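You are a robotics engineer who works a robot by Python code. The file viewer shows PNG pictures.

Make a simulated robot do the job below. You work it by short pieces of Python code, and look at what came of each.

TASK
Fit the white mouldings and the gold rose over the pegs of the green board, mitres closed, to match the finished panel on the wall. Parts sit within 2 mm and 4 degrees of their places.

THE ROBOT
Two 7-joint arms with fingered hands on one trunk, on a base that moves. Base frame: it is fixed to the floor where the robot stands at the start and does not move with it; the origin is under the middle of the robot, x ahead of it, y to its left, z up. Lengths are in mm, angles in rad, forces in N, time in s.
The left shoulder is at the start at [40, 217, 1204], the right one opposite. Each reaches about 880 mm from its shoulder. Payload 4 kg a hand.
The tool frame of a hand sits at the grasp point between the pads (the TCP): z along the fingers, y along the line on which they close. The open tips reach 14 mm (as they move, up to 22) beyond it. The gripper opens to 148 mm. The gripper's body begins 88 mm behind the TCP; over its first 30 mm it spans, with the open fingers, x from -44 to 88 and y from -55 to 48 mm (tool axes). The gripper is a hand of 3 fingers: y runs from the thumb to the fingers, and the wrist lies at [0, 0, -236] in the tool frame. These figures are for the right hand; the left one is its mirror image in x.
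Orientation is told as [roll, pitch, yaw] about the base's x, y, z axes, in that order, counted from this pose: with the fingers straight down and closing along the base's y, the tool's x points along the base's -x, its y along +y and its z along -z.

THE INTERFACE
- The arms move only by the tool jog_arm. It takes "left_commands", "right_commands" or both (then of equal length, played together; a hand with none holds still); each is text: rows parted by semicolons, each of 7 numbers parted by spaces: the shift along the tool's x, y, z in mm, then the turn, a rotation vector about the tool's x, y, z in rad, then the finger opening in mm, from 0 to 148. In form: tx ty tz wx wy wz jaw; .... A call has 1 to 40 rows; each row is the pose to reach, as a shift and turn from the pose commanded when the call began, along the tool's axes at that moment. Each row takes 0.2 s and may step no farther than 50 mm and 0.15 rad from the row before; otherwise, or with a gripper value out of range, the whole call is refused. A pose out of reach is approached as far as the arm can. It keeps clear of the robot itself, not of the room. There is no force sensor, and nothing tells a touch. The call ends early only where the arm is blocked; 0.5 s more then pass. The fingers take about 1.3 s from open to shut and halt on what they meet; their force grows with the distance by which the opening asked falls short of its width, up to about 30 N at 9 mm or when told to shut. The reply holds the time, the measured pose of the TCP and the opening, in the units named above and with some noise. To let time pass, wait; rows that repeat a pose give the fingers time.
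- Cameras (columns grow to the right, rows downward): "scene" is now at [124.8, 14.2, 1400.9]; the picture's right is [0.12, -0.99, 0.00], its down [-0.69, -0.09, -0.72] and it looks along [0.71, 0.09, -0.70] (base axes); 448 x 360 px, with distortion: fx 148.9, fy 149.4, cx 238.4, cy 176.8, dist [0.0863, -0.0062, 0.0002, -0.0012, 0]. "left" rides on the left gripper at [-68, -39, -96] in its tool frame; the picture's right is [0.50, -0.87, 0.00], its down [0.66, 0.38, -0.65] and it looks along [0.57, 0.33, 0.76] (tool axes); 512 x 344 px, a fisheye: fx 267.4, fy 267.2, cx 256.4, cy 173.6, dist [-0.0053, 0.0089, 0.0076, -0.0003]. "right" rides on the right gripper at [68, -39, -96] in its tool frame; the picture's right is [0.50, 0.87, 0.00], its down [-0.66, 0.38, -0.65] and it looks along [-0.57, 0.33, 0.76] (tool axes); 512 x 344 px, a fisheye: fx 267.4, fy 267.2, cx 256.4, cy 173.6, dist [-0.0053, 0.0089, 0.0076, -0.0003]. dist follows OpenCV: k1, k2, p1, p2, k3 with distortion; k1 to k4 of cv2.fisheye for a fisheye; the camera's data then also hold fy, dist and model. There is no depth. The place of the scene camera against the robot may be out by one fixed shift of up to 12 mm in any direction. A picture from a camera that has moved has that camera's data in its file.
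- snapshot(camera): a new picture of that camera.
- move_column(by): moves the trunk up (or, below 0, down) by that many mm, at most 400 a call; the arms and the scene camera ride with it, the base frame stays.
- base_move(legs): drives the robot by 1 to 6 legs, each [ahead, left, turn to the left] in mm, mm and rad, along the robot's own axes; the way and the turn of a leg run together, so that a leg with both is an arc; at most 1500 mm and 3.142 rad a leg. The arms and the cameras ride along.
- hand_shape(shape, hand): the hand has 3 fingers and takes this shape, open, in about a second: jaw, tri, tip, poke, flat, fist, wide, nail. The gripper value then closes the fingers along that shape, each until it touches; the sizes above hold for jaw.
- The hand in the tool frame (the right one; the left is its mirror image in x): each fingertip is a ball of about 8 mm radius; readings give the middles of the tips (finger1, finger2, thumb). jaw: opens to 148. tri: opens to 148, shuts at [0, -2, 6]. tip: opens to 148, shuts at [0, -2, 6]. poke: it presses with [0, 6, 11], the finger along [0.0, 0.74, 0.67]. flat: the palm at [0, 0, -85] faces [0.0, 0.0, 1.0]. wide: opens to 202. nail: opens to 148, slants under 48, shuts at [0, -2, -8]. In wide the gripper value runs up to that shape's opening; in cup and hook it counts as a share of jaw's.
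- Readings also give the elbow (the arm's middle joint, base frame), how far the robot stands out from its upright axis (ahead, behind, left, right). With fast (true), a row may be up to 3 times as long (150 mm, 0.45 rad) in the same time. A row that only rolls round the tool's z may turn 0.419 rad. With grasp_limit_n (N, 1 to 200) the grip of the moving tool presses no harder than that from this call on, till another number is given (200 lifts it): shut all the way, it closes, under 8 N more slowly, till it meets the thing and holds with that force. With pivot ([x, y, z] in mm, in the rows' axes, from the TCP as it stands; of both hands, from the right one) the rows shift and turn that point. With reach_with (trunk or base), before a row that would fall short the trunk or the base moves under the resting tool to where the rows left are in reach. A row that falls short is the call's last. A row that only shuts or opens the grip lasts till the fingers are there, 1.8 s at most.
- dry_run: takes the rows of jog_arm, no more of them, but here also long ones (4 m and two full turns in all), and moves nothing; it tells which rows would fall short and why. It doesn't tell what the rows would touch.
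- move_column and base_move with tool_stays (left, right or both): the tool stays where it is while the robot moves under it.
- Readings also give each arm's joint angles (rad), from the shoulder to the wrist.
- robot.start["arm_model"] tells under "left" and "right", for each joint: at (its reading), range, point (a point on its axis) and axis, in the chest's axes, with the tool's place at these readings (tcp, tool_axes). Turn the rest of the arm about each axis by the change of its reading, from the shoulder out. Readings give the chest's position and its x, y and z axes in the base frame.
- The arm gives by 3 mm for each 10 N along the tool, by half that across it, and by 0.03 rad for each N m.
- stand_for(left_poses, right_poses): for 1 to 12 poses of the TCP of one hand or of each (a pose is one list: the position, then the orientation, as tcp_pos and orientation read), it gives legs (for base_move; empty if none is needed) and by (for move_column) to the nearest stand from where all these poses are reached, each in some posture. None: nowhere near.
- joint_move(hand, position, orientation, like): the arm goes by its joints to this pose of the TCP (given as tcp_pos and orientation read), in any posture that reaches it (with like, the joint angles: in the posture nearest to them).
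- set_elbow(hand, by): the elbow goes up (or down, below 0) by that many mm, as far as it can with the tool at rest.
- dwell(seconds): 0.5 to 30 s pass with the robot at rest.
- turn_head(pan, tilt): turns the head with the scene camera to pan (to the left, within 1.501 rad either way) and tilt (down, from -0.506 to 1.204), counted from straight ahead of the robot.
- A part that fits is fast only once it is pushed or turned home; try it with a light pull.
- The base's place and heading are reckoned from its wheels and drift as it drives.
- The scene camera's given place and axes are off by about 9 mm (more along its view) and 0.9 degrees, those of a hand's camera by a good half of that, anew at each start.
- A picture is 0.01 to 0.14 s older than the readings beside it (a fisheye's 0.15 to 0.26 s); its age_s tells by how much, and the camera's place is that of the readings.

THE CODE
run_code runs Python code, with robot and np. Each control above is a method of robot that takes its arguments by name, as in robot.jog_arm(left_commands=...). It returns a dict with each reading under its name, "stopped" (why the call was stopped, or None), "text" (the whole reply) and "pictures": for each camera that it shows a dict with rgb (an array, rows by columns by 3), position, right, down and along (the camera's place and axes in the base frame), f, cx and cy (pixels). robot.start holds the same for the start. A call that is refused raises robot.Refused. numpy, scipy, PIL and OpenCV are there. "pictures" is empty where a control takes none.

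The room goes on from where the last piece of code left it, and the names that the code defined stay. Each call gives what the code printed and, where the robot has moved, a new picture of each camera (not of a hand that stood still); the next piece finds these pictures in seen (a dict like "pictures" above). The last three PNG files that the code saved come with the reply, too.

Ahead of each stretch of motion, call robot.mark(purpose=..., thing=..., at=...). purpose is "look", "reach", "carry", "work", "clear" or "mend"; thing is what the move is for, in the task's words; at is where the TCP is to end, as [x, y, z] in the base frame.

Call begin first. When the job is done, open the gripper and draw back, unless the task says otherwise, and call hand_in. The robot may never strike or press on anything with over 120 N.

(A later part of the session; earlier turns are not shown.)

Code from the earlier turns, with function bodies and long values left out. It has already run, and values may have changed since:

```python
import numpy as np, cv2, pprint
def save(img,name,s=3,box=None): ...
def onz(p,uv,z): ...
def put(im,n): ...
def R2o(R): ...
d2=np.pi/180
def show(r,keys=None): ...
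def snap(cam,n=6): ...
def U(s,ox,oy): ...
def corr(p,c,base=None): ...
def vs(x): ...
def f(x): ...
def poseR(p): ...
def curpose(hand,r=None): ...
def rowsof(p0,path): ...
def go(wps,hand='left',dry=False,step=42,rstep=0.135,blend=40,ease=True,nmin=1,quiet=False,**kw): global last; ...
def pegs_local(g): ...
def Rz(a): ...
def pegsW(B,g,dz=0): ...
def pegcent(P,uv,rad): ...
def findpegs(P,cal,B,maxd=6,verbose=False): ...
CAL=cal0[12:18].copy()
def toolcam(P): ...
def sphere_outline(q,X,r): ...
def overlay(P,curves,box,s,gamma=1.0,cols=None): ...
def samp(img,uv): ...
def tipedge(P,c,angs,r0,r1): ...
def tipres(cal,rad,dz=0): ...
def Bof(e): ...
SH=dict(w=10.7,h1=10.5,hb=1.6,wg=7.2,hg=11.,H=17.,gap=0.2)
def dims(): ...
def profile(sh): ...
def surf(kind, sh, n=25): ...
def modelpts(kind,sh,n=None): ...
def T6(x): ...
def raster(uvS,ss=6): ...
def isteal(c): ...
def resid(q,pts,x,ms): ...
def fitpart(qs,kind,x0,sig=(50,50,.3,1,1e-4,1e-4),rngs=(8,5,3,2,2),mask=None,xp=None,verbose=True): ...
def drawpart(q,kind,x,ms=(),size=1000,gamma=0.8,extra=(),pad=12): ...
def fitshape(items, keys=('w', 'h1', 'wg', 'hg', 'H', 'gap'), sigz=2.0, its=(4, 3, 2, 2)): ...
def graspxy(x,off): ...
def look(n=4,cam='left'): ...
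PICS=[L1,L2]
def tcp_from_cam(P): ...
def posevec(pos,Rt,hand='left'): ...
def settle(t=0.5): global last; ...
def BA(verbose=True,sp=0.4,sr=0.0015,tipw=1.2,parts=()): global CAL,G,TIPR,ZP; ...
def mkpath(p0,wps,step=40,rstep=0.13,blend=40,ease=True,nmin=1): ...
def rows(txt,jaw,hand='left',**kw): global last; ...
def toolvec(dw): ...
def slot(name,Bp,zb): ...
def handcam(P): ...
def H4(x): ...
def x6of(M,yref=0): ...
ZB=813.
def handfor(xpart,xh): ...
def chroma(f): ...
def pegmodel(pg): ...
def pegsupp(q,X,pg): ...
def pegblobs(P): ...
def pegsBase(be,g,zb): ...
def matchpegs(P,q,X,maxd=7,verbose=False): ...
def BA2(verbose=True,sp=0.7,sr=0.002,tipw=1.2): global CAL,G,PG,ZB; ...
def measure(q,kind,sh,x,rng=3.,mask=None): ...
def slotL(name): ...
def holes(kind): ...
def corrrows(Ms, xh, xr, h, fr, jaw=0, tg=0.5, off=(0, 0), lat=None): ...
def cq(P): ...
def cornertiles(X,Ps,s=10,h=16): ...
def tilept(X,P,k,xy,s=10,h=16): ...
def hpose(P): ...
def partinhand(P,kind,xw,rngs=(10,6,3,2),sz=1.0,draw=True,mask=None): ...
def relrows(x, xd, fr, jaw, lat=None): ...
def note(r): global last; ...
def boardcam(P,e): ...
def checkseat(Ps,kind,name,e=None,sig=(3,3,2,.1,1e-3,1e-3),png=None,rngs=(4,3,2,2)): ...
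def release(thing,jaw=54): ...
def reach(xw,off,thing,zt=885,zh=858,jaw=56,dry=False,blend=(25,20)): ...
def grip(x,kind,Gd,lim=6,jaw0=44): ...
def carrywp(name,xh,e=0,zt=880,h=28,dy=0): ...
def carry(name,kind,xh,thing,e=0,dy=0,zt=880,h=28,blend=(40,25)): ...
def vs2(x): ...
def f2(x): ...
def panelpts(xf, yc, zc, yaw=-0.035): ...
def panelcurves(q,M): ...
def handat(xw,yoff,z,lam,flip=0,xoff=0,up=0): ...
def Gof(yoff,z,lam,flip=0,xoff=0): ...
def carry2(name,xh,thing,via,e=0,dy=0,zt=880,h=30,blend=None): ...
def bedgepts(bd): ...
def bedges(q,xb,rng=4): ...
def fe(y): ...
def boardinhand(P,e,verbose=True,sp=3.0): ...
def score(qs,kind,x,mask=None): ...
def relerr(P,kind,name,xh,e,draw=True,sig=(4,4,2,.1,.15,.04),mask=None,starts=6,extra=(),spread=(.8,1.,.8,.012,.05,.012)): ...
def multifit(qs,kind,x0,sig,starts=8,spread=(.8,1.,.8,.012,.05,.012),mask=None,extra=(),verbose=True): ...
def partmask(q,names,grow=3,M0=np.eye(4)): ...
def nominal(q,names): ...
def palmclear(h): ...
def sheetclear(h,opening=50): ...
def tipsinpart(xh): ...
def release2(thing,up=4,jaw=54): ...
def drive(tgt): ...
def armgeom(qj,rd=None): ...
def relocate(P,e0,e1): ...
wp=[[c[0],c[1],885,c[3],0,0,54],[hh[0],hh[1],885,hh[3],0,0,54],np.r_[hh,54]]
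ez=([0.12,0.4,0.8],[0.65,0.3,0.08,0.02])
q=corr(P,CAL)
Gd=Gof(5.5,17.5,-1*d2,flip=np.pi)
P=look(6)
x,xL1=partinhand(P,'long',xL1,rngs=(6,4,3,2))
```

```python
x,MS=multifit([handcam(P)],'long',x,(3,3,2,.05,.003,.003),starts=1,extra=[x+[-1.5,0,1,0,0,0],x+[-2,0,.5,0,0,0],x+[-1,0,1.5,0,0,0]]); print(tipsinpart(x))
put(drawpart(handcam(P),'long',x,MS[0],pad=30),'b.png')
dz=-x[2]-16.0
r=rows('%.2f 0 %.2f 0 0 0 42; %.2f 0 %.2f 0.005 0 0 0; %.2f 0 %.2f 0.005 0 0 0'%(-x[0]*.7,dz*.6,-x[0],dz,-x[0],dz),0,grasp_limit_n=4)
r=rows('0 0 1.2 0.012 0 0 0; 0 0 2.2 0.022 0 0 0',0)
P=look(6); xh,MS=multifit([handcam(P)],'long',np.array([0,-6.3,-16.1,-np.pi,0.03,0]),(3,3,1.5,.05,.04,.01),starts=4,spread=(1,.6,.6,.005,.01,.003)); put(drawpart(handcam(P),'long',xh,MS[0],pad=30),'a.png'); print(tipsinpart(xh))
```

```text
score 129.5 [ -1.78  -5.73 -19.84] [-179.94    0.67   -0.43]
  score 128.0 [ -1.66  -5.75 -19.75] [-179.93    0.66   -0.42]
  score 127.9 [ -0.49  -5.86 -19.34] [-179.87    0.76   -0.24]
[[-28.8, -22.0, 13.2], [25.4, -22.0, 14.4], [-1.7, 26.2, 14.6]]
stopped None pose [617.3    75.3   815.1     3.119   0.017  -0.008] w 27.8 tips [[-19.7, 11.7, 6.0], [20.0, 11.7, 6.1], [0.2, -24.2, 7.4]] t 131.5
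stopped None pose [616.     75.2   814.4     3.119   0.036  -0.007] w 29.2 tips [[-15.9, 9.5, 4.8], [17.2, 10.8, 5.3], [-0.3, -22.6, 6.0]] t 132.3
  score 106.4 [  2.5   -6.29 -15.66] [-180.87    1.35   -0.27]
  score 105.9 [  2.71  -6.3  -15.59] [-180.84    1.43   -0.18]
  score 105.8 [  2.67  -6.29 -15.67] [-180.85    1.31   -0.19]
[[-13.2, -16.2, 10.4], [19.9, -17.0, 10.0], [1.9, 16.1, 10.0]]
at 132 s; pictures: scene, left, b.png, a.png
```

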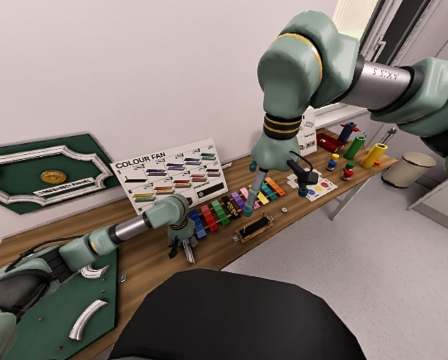

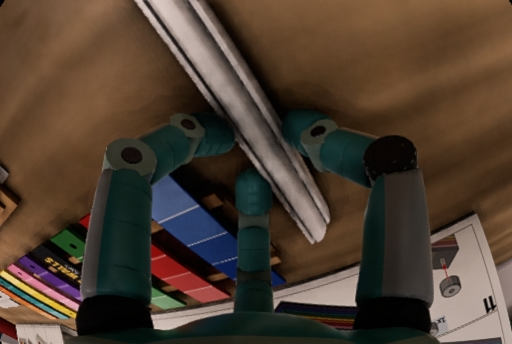

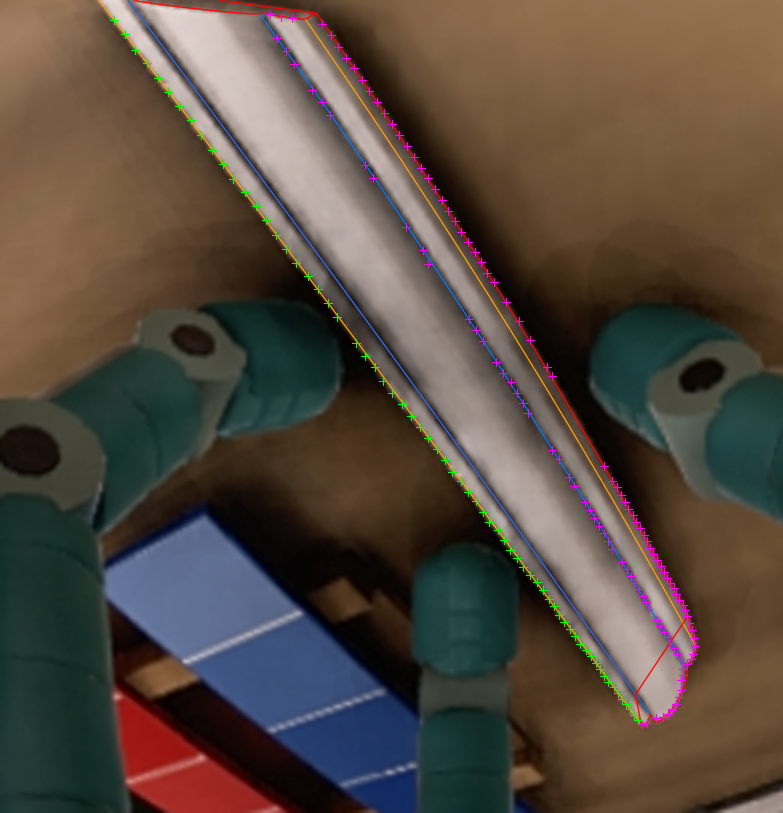

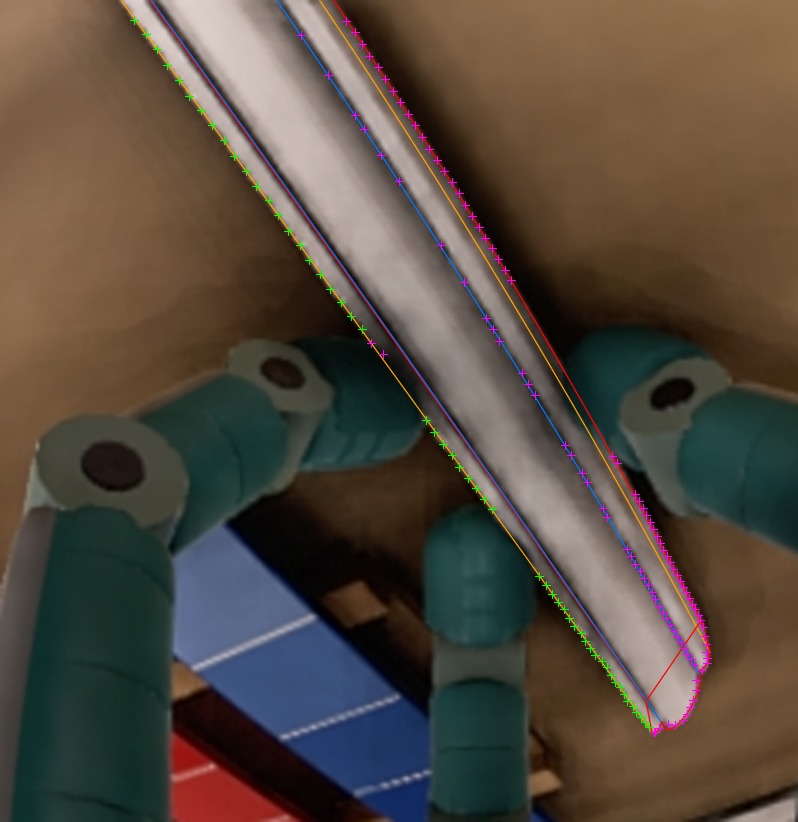

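```python
xg=np.array([1.5,-6.2,-16.1,-180.9*d2,1.3*d2,-0.35*d2]); c=curpose('left')
sl=slot('N',Bof(1),ZB+36); sl[3]-=2*np.pi; tg=handfor(sl,np.r_[xg[:4],0,0]); print(tg)
wp=[[c[0],c[1]+4,885,c[3],0,0,0],[tg[0]+15,tg[1]-10,885,tg[3],0,0,0],np.r_[tg,0]]; ez=([0.2,0.55],[0.65,0.3,0.08,0.02])
d=go(wp,dry=True,blend=(35,25),ease=ez)
```

```text
[523.563 474.734 867.35    1.556   0.      0.   ]
18 every row is in reach
left fingertips at the last pose, as now bent (base frame): [[517.0, 493.0, 862.0], [516.0, 460.0, 862.0], [550.0, 476.0, 861.0]]
at 132 s; pictures: scene
```

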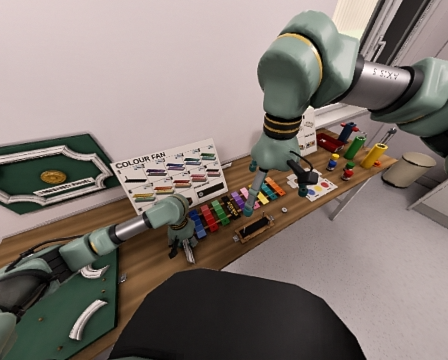

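```python
robot.mark(purpose='carry',thing='long white moulding',at=[524,475,831])
go(wp,blend=(35,25),ease=ez); P=look(8); P['e']=1; PG1=P
SG=(0.35,2,0.5,.05,.08,.02); SP=(.2,.5,.3,.005,.02,.005)
xh,Ms,xr=relerr(P,'long','N',xg,1,starts=4,sig=SG,spread=SP); print(tipsinpart(xh))
```

```text
rows 18 stopped None pose [528.7   476.9   867.4     1.554   0.007   0.003] err [ 5.137  2.166  0.05  -0.002  0.007  0.003] w 29.2 
 tips [[-14.6, 9.9, 4.4], [16.3, 10.7, 5.5], [-0.4, -24.3, 5.9]] q [-0.056, 1.922, -1.534, 2.283, 0.063, -0.426, -0.73] elbow [575.6, 525.2, 1377.3] chest [178.1, 115.9, 1278.0]
pegs [3, 16] edges 55 med 0.08 shift [ 0.043  0.038  0.111  0.    -0.002 -0.002] sd [0.22 0.12 0.25]
  score 95.8 [  1.55  -7.03 -15.52] [-180.69   -0.74   -0.28]
  score 95.0 [  1.67  -7.04 -15.5 ] [-180.68   -0.8    -0.26]
  score 93.5 [  1.65  -7.04 -15.56] [-180.68   -0.94   -0.26]
part in slot frame [-0.21  8.   36.78] [-0.07  0.49  0.63] holes [[-0.21, 8.06, 37.38], [-0.22, 7.94, 36.18]]
[[-12.9, -16.9, 11.3], [18.0, -17.4, 10.3], [0.9, 17.4, 9.4]]
at 136 s; pictures: scene, left, a.png
```

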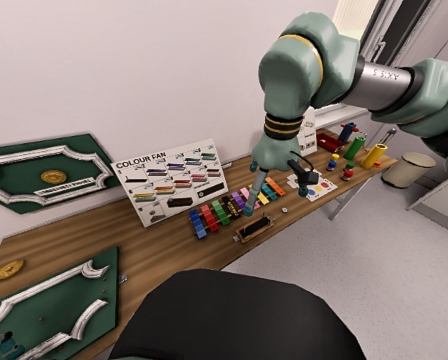

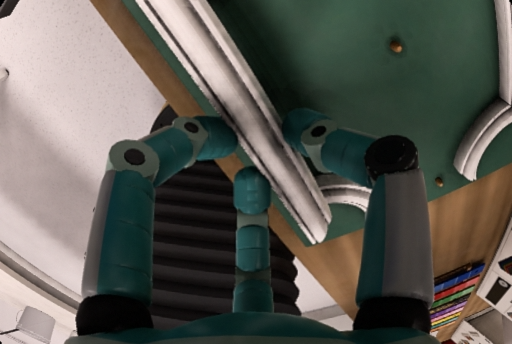

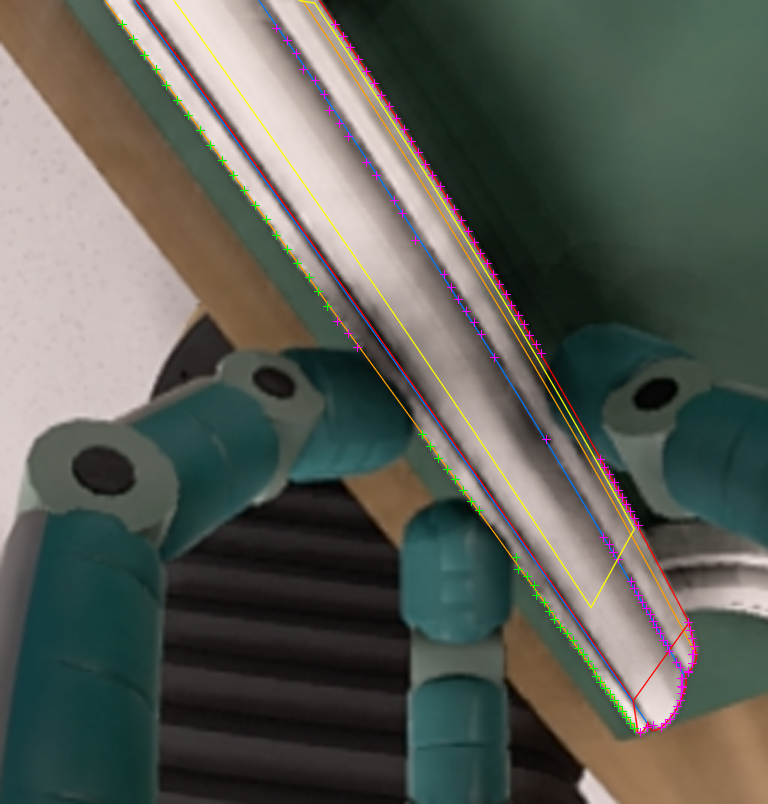

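```python
xg=np.array([1.5,-6.9,-15.8,-180.7*d2,-0.7*d2,-0.3*d2])
r=rows(corrrows(Ms,xh,xr,19,[.2,.55,.88,1,1],off=(0,-1.8),tg=0.6,lat=[.4,.82,1,1,1]),0)
P=look(8); P['e']=1; xh,Ms,xr=relerr(P,'long','N',xg,1,starts=3,sig=SG,spread=SP)
```

```text
stopped None pose [518.3   476.    849.6     1.553   0.003   0.006] w 29.2 tips [[-14.6, 9.9, 4.4], [15.8, 9.6, 5.0], [-0.4, -24.3, 5.9]] t 137.5
pegs [3, 16] edges 28 med 0.05 shift [-0.039 -0.056 -0.085 -0.001 -0.002 -0.   ] sd [0.4  0.42 0.75]
  score 67.4 [  1.52  -6.8  -15.91] [-180.63   -0.08   -0.09]
  score 65.7 [  1.54  -6.87 -15.84] [-180.62   -0.46   -0.08]
  score 65.6 [  1.53  -6.84 -15.87] [-180.64   -0.3    -0.09]
part in slot frame [ 1.33 -2.51 18.97] [ 0.08 -0.45  0.19] holes [[1.33, -2.59, 19.14], [1.33, -2.44, 18.79]]
at 138 s; pictures: scene, left, a.png
```

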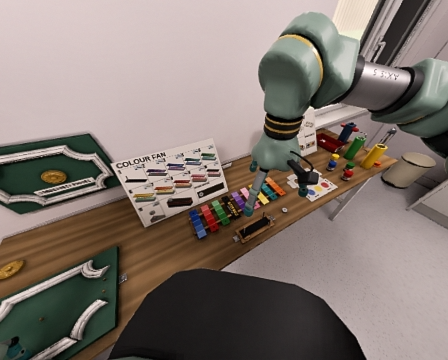

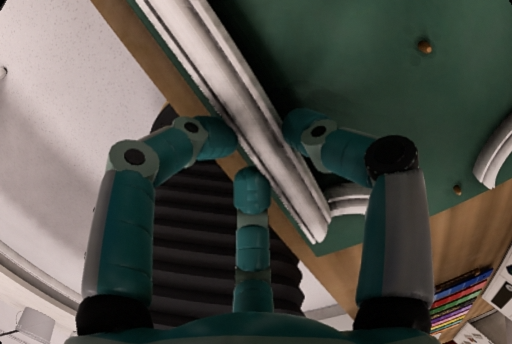

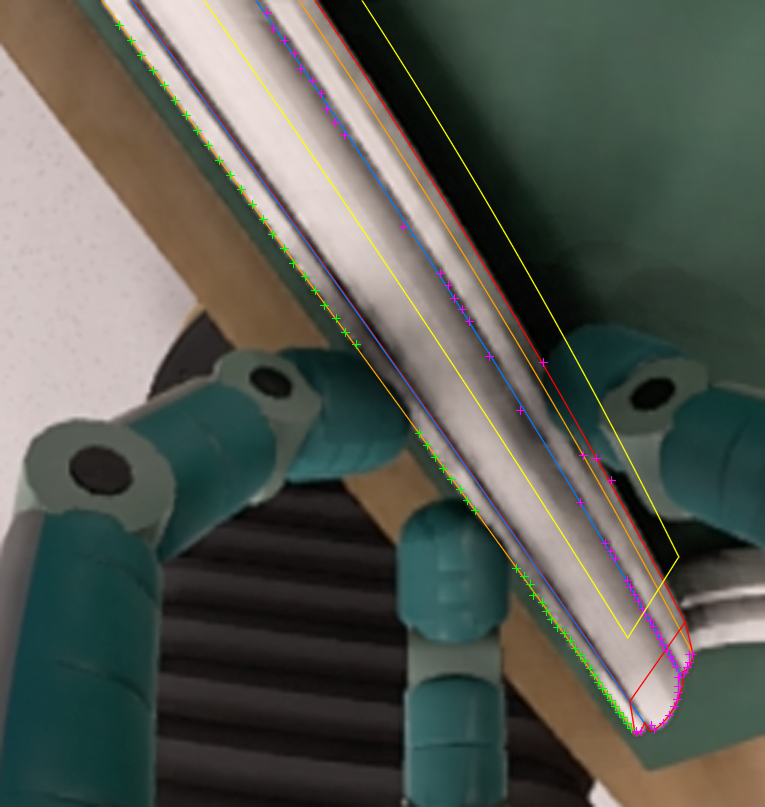

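```python
import inspect
txt=corrrows(Ms,xh,xr,10.5,[.3,.8,1,1],off=(0,-0.5),tg=.5,lat=[.35,.75,1,1]); print(txt)
robot.mark(purpose='carry',thing='long white moulding',at=[520,476,831])
rows(txt,0)
P=look(8);P['e']=1
xh,Ms,xr=relerr(P,'long','N',xg,1,starts=3,sig=SG,spread=SP)
```

```text
-0.47 -0.71 2.54 0.0014 0.0006 0.0005 0.0; -1.00 -1.54 6.78 0.0029 0.0012 0.0010 0.0; -1.33 -2.04 8.47 0.0039 0.0017 0.0014 0.0; -1.33 -2.04 8.47 0.0039 0.0017 0.0014 0.0
stopped None pose [520.3   477.3   841.3     1.553   0.003   0.006] w 29.2 tips [[-14.6, 9.9, 4.4], [16.3, 11.1, 5.0], [-0.4, -24.3, 5.9]] t 138.7
pegs [3, 16] edges 58 med 0.07 shift [ 0.201  0.184  0.339  0.    -0.002 -0.002] sd [0.18 0.1  0.18]
  score 63.4 [  1.55  -6.43 -16.34] [-180.06   -0.33    0.49]
  score 63.3 [  1.54  -6.52 -16.16] [-180.17   -0.49    0.24]
  score 61.2 [  1.56  -6.51 -16.16] [-180.15   -0.45    0.25]
part in slot frame [-0.02 -2.84  8.46] [ 0.65 -0.21 -0.46] holes [[-0.01, -3.46, 8.03], [-0.02, -2.21, 8.89]]
at 139 s; pictures: scene, left, a.png
```

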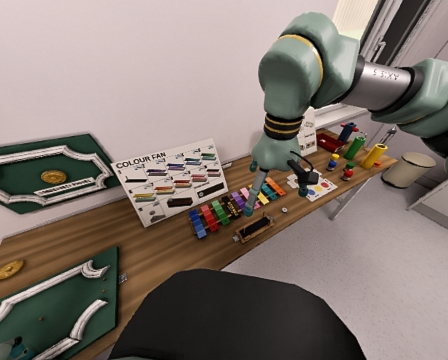

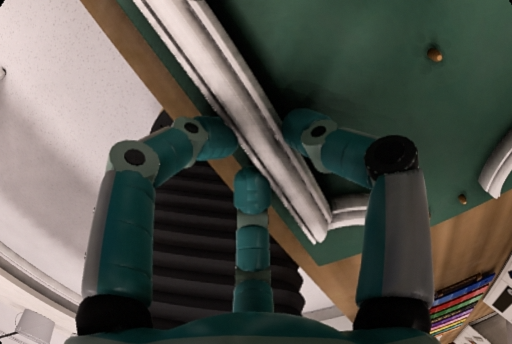

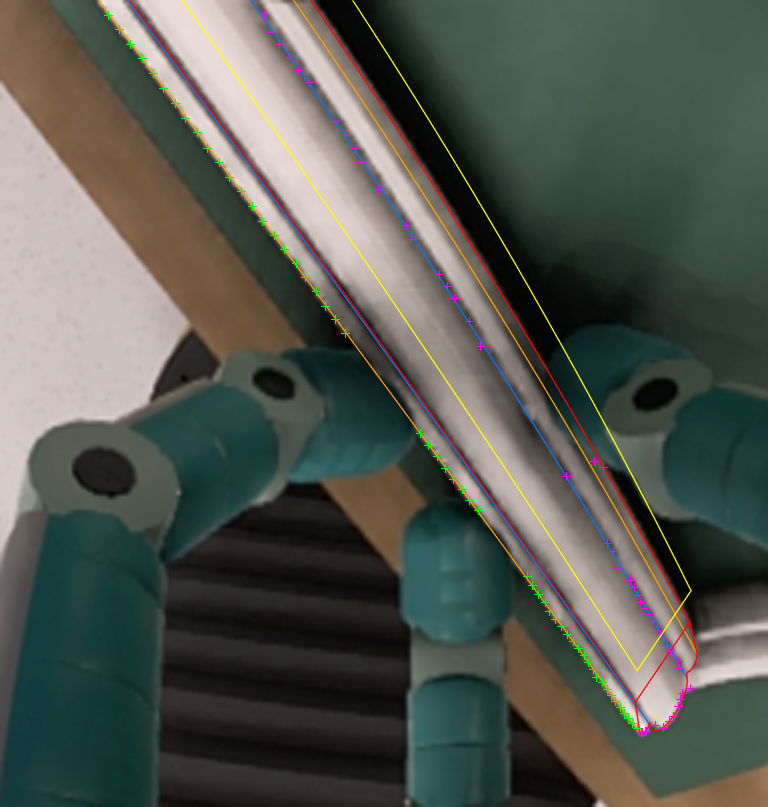

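```python
for Pp in PICS[-3:]:
    xb=boardinhand(Pp,1); w=x6of(H4(hpose(Pp))@H4(xb)); print(hpose(Pp).round(3), w.round(3))
```

```text
pegs [3, 16] edges 55 med 0.08 shift [ 0.043  0.038  0.111  0.    -0.002 -0.002] sd [0.22 0.12 0.25]
[528.303 476.621 867.431   1.554   0.008   0.003] [624.841 475.544 815.261  -0.028   0.002  -0.002]
pegs [3, 16] edges 28 med 0.05 shift [-0.039 -0.056 -0.085 -0.001 -0.002 -0.   ] sd [0.4  0.42 0.75]
[517.737 475.607 849.595   1.553   0.002   0.007] [624.524 475.363 814.927  -0.03    0.     -0.002]
pegs [3, 16] edges 58 med 0.07 shift [ 0.201  0.184  0.339  0.    -0.002 -0.002] sd [0.18 0.1  0.18]
[519.591 477.045 840.775   1.553   0.002   0.007] [626.248 475.502 816.147  -0.03    0.001  -0.002]
at 139 s; pictures: none, as the robot has not moved
```

```python
ims=[]
for Pp in PICS[-2:]:
    q=boardcam(Pp,1); cv,cols=nominal(q,['NR','FR','N'])
    print(q['position'].round(2))
    import cv2
    im=Pp['rgb']; s=6; x0,y0,x1,y1=260,130,512,290
    crop=cv2.resize(np.clip(im[y0:y1,x0:x1],0,255).astype(np.uint8),None,fx=s,fy=s,interpolation=cv2.INTER_CUBIC)
    for c,col in zip(cv,cols):
        pts=((np.array(c)-[x0,y0]+0.5)*s-0.5)
        cv2.polylines(crop,[np.round(pts*16).astype(np.int32)],False,col,1,cv2.LINE_AA,4)
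    ims.append(crop)
from PIL import Image
Image.fromarray(ims[0]).save('a.png'); Image.fromarray(ims[1]).save('b.png')
```

```text
[-66.99  63.74 134.65]
[-66.91  65.18 124.49]
at 139 s; pictures: a.png, b.png
```

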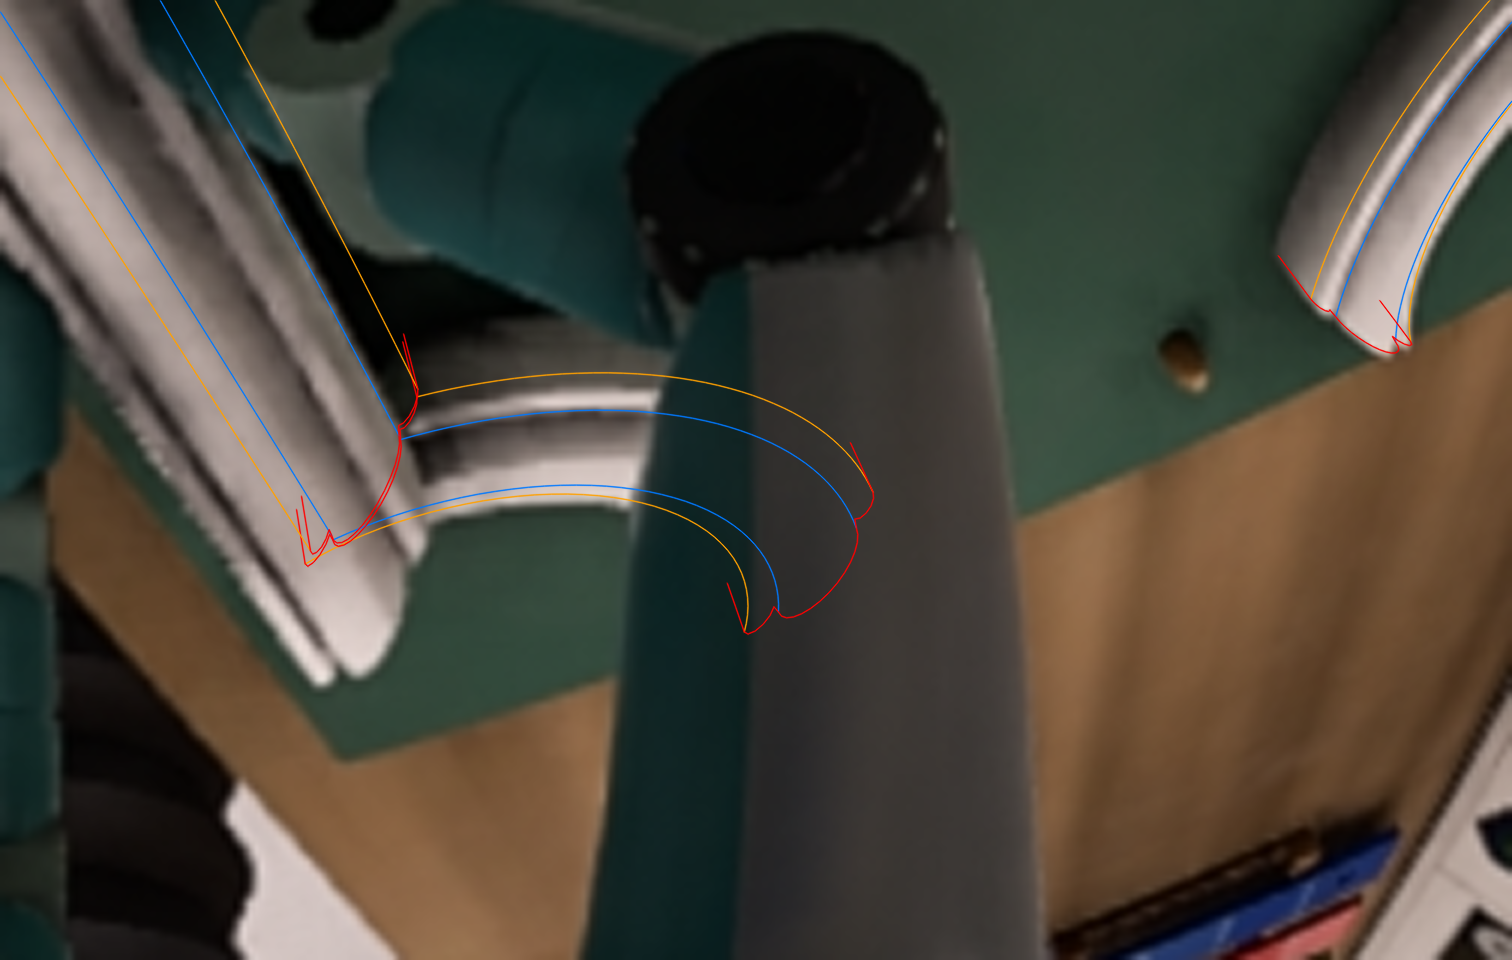

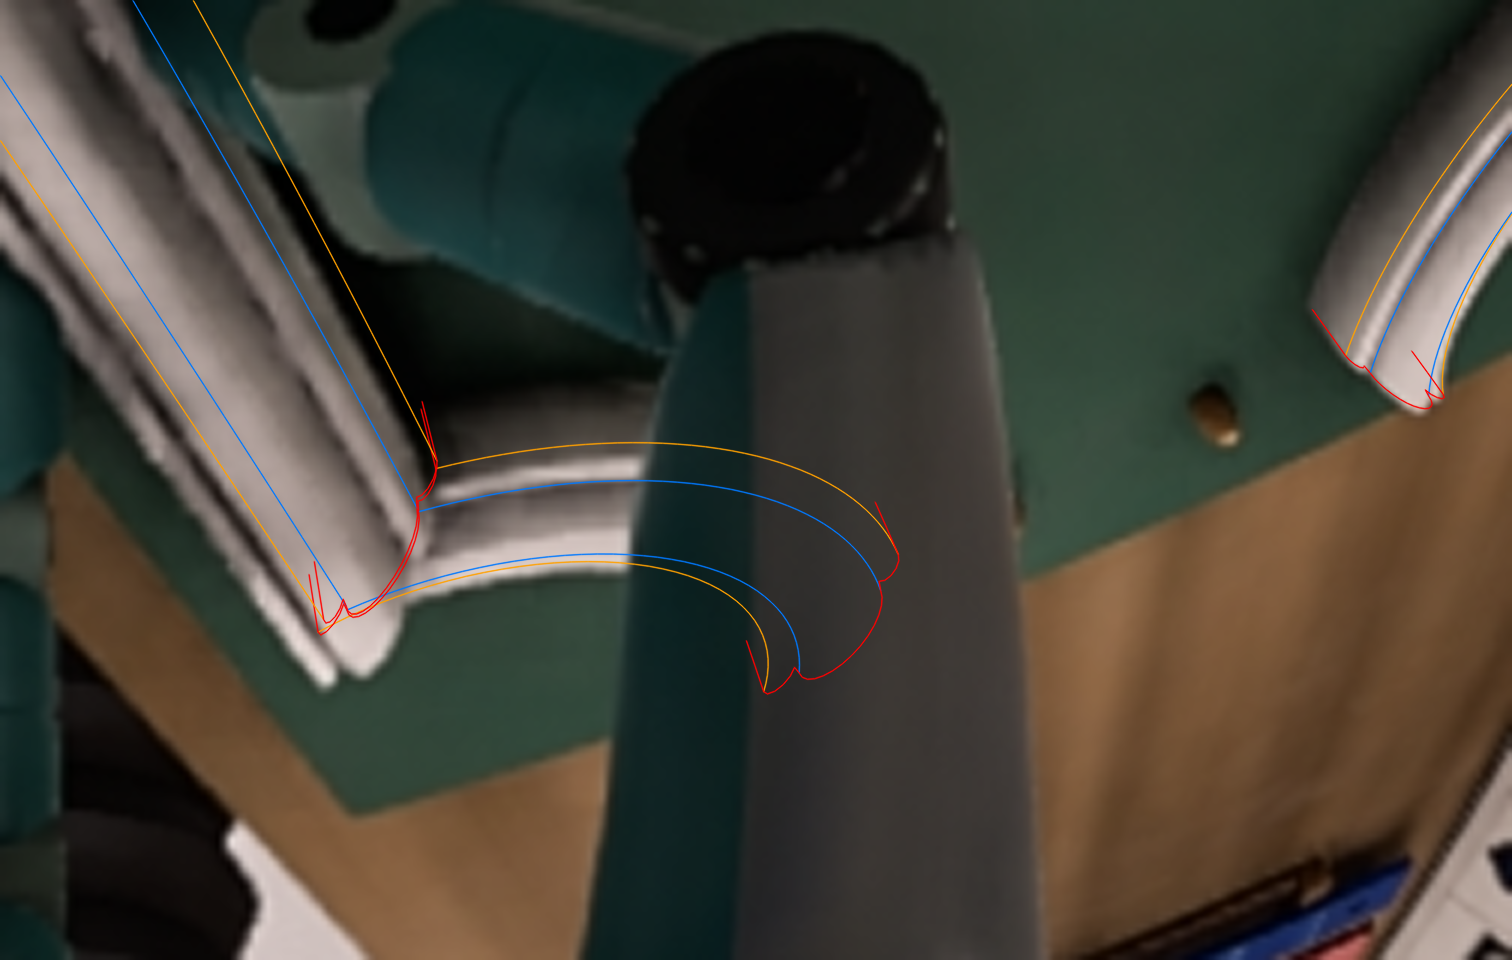

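```python
txt=corrrows(Ms,xh,xr,8.6,[.5,1,1],off=(0,-0.2),tg=.5,lat=[.55,1,1]); print(txt)
rows(txt,0)
P=look(8);P['e']=1
xh,Ms,xr=relerr(P,'long','N',xg,1,starts=3,sig=SG,spread=SP)
```

```text
0.02 -1.42 -0.07 0.0011 -0.0022 0.0063 0.0; 0.04 -2.59 -0.15 0.0019 -0.0040 0.0114 0.0; 0.04 -2.59 -0.15 0.0019 -0.0040 0.0114 0.0
stopped None pose [521.5   477.8   839.5     1.543   0.007   0.004] w 29.2 tips [[-14.6, 9.9, 4.4], [16.3, 11.1, 5.0], [-0.4, -24.3, 5.9]] t 139.4
pegs [3, 16] edges 59 med 0.08 shift [ 1.066  1.05   1.962  0.004 -0.001 -0.01 ] sd [0.19 0.1  0.19]
  score 65.9 [  1.54  -6.8  -15.85] [-180.25   -1.26    0.2 ]
  score 62.6 [  1.46  -6.76 -15.85] [-180.26   -0.91    0.18]
  score 62.2 [  1.63  -6.7  -15.98] [-180.26   -0.85    0.18]
part in slot frame [-0.57 -0.42  8.77] [ 0.03  1.04 -0.4 ] holes [[-0.57, -0.44, 8.39], [-0.57, -0.39, 9.15]]
at 139 s; pictures: scene, a.png
```

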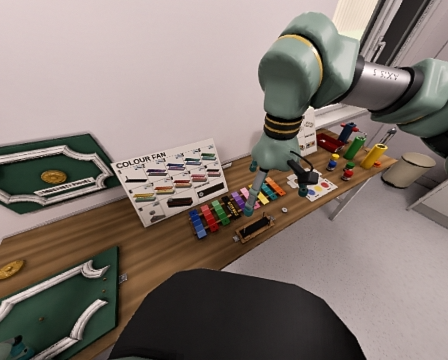

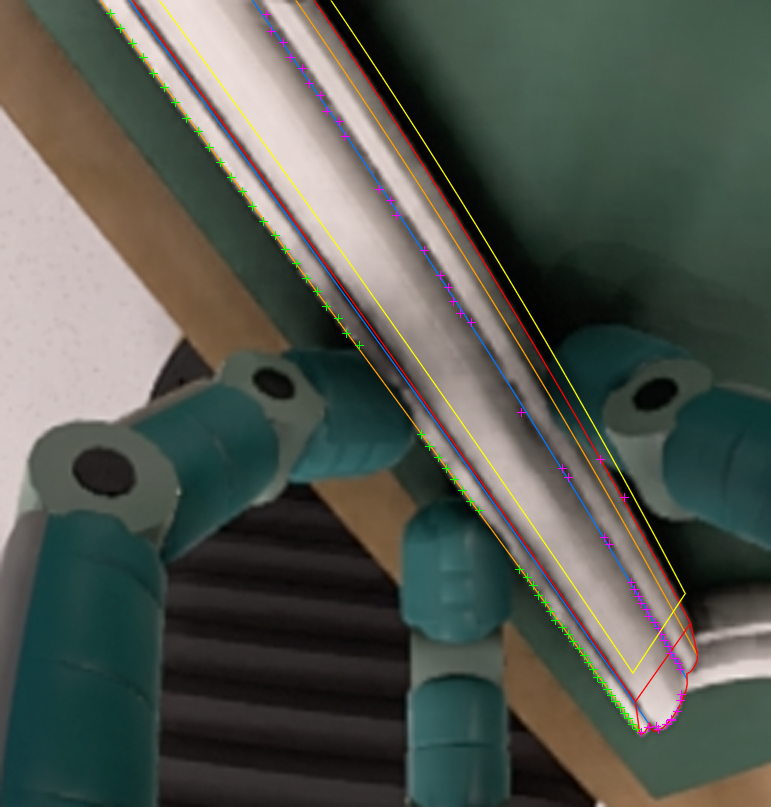

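```python
robot.mark(purpose='work',thing='long white moulding',at=[521,478,830])
txt=corrrows(Ms,xh,xr,-2,[.18,.42,.68,.92,1],off=(-0.1,-0.2),tg=0,lat=[.8,1,1,1,1]); print(txt)
rows(txt,0)
P=look(8);P['e']=1
xh,Ms,xr=relerr(P,'long','N',xh,1,starts=4,sig=(1,2,2,.05,.08,.03),spread=SP)
```

```text
0.37 -0.18 1.94 0.0000 -0.0000 0.0004 0.0; 0.45 -0.23 4.52 0.0000 -0.0000 0.0005 0.0; 0.44 -0.24 7.32 0.0000 -0.0000 0.0005 0.0; 0.43 -0.25 9.91 0.0000 -0.0000 0.0005 0.0; 0.43 -0.26 10.77 0.0000 -0.0000 0.0005 0.0
stopped None pose [521.1   477.2   832.7     1.543   0.007   0.002] w 29.4 tips [[-14.6, 9.9, 4.4], [16.3, 11.1, 5.0], [-0.1, -23.1, 4.7]] t 140.5
pegs [3, 16] edges 58 med 0.09 shift [ 0.133  0.104  0.193 -0.001 -0.003 -0.002] sd [0.18 0.11 0.18]
  score 72.8 [  1.53  -7.35 -14.98] [-180.1    -3.99    0.35]
  score 72.6 [  1.99  -7.35 -14.97] [-180.05   -3.98    0.45]
  score 71.6 [  1.49  -7.35 -15.  ] [-180.1    -4.02    0.33]
part in slot frame [-0.86  0.89  2.13] [-0.03  3.69  0.06] holes [[-0.86, 0.92, 2.19], [-0.86, 0.86, 2.07]]
at 141 s; pictures: scene, left, a.png
```

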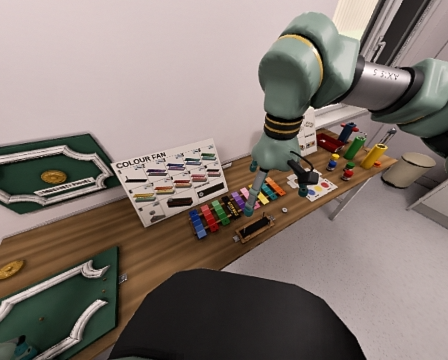

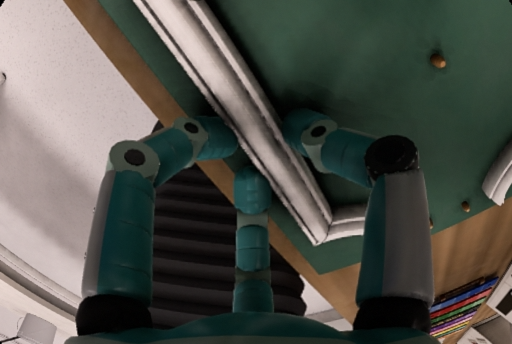

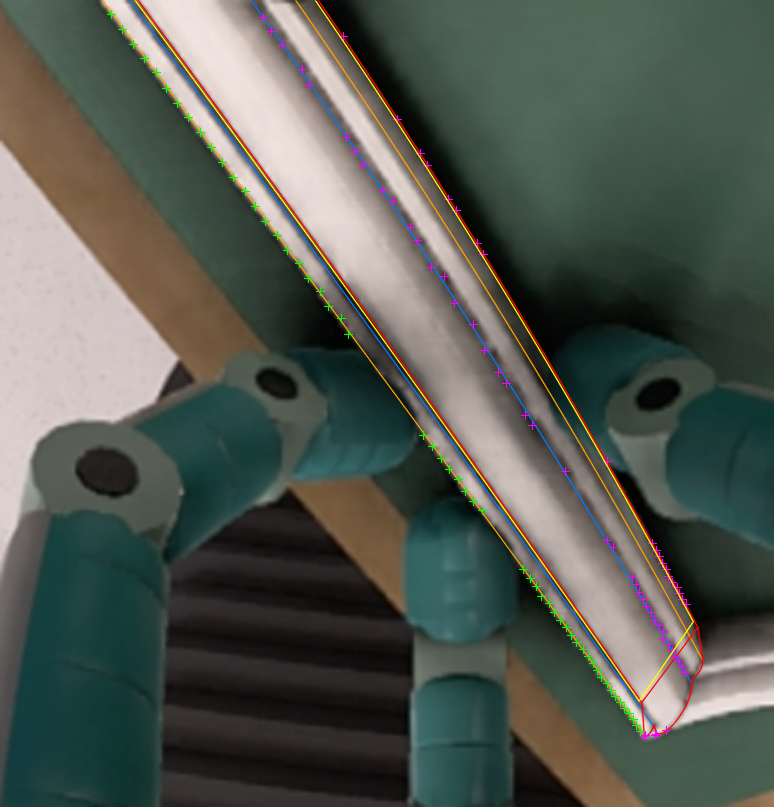

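```python
release2('long white moulding',up=4)
P=look(8);P['e']=1; PN=P
xh2,Ms,xr=relerr(P,'long','N',x6of(H4(boardinhand(P,1))@H4(slotL('N')),-np.pi),1,starts=5,sig=(2,2,2,.05,.08,.03),spread=SP)
checkseat([P],'long','N')
```

```text
stopped None pose [523.1   475.6   835.      1.543   0.007   0.004] w 48.5 tips [[-25.3, 15.6, 6.8], [26.0, 15.9, 4.6], [-0.7, -32.5, 5.5]] t 141.5
pegs [3, 16] edges 59 med 0.08 shift [ 0.196  0.159  0.308  0.    -0.    -0.   ] sd [0.19 0.1  0.18]
pegs [3, 16] edges 59 med 0.08 shift [ 0.196  0.159  0.308  0.    -0.    -0.   ] sd [0.19 0.1  0.18]
  score 79.5 [ -0.51  -7.5  -17.69] [-180.13   -4.59    0.16]
  score 78.5 [ -0.11  -7.54 -17.57] [-180.11   -4.78    0.22]
  score 77.8 [  0.73  -7.54 -17.6 ] [-179.99   -4.56    0.47]
part in slot frame [1.77 1.72 1.59] [-0.1   4.34  0.24] holes [[1.77, 1.8, 1.82], [1.77, 1.63, 1.35]]
N seat [-0.05  1.53  2.21] [-0.01  0.01  0.  ] [127]
at 141 s; pictures: scene, left, a.png
```

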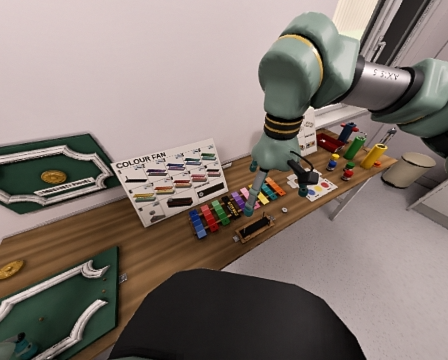

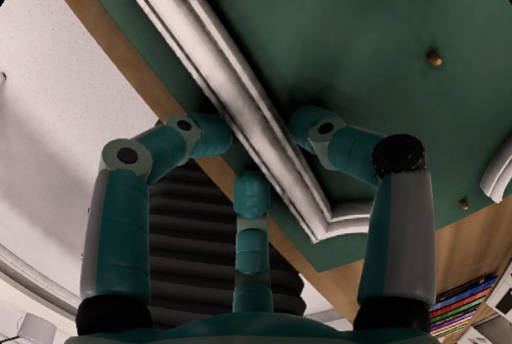

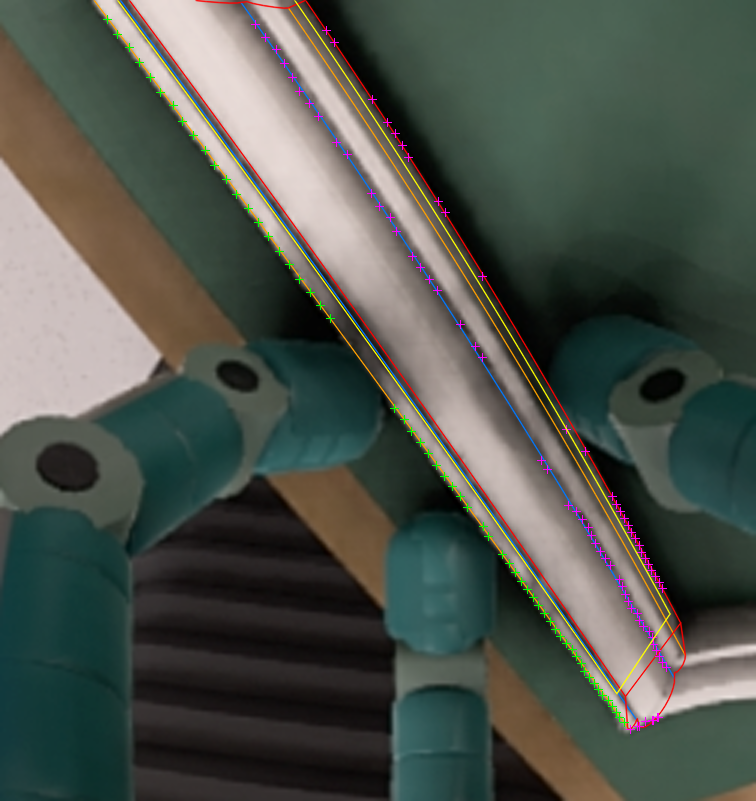

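```python
P=look(16);P['e']=1; PN=P
q=boardcam(P,1); cv,cols=nominal(q,['NR','N'])
box=np.array([270,160,380,255])
put(overlay(P,[],box,12,0.8),'a.png'); put(overlay(P,cv,box,12,0.8,cols),'b.png')
box=np.array([120,0,290,130]); put(overlay(P,cv,box,8,0.8,cols),'c.png')
print(SH)
```

```text
{'w': np.float64(10.72117355643246), 'h1': np.float64(9.20392208744424), 'hb': 1.6, 'wg': np.float64(6.637954675763684), 'hg': np.float64(11.304414772006265), 'H': np.float64(15.615361197833685), 'gap': np.float64(0.23342293549248574)}
at 141 s; pictures: a.png, b.png, c.png
```

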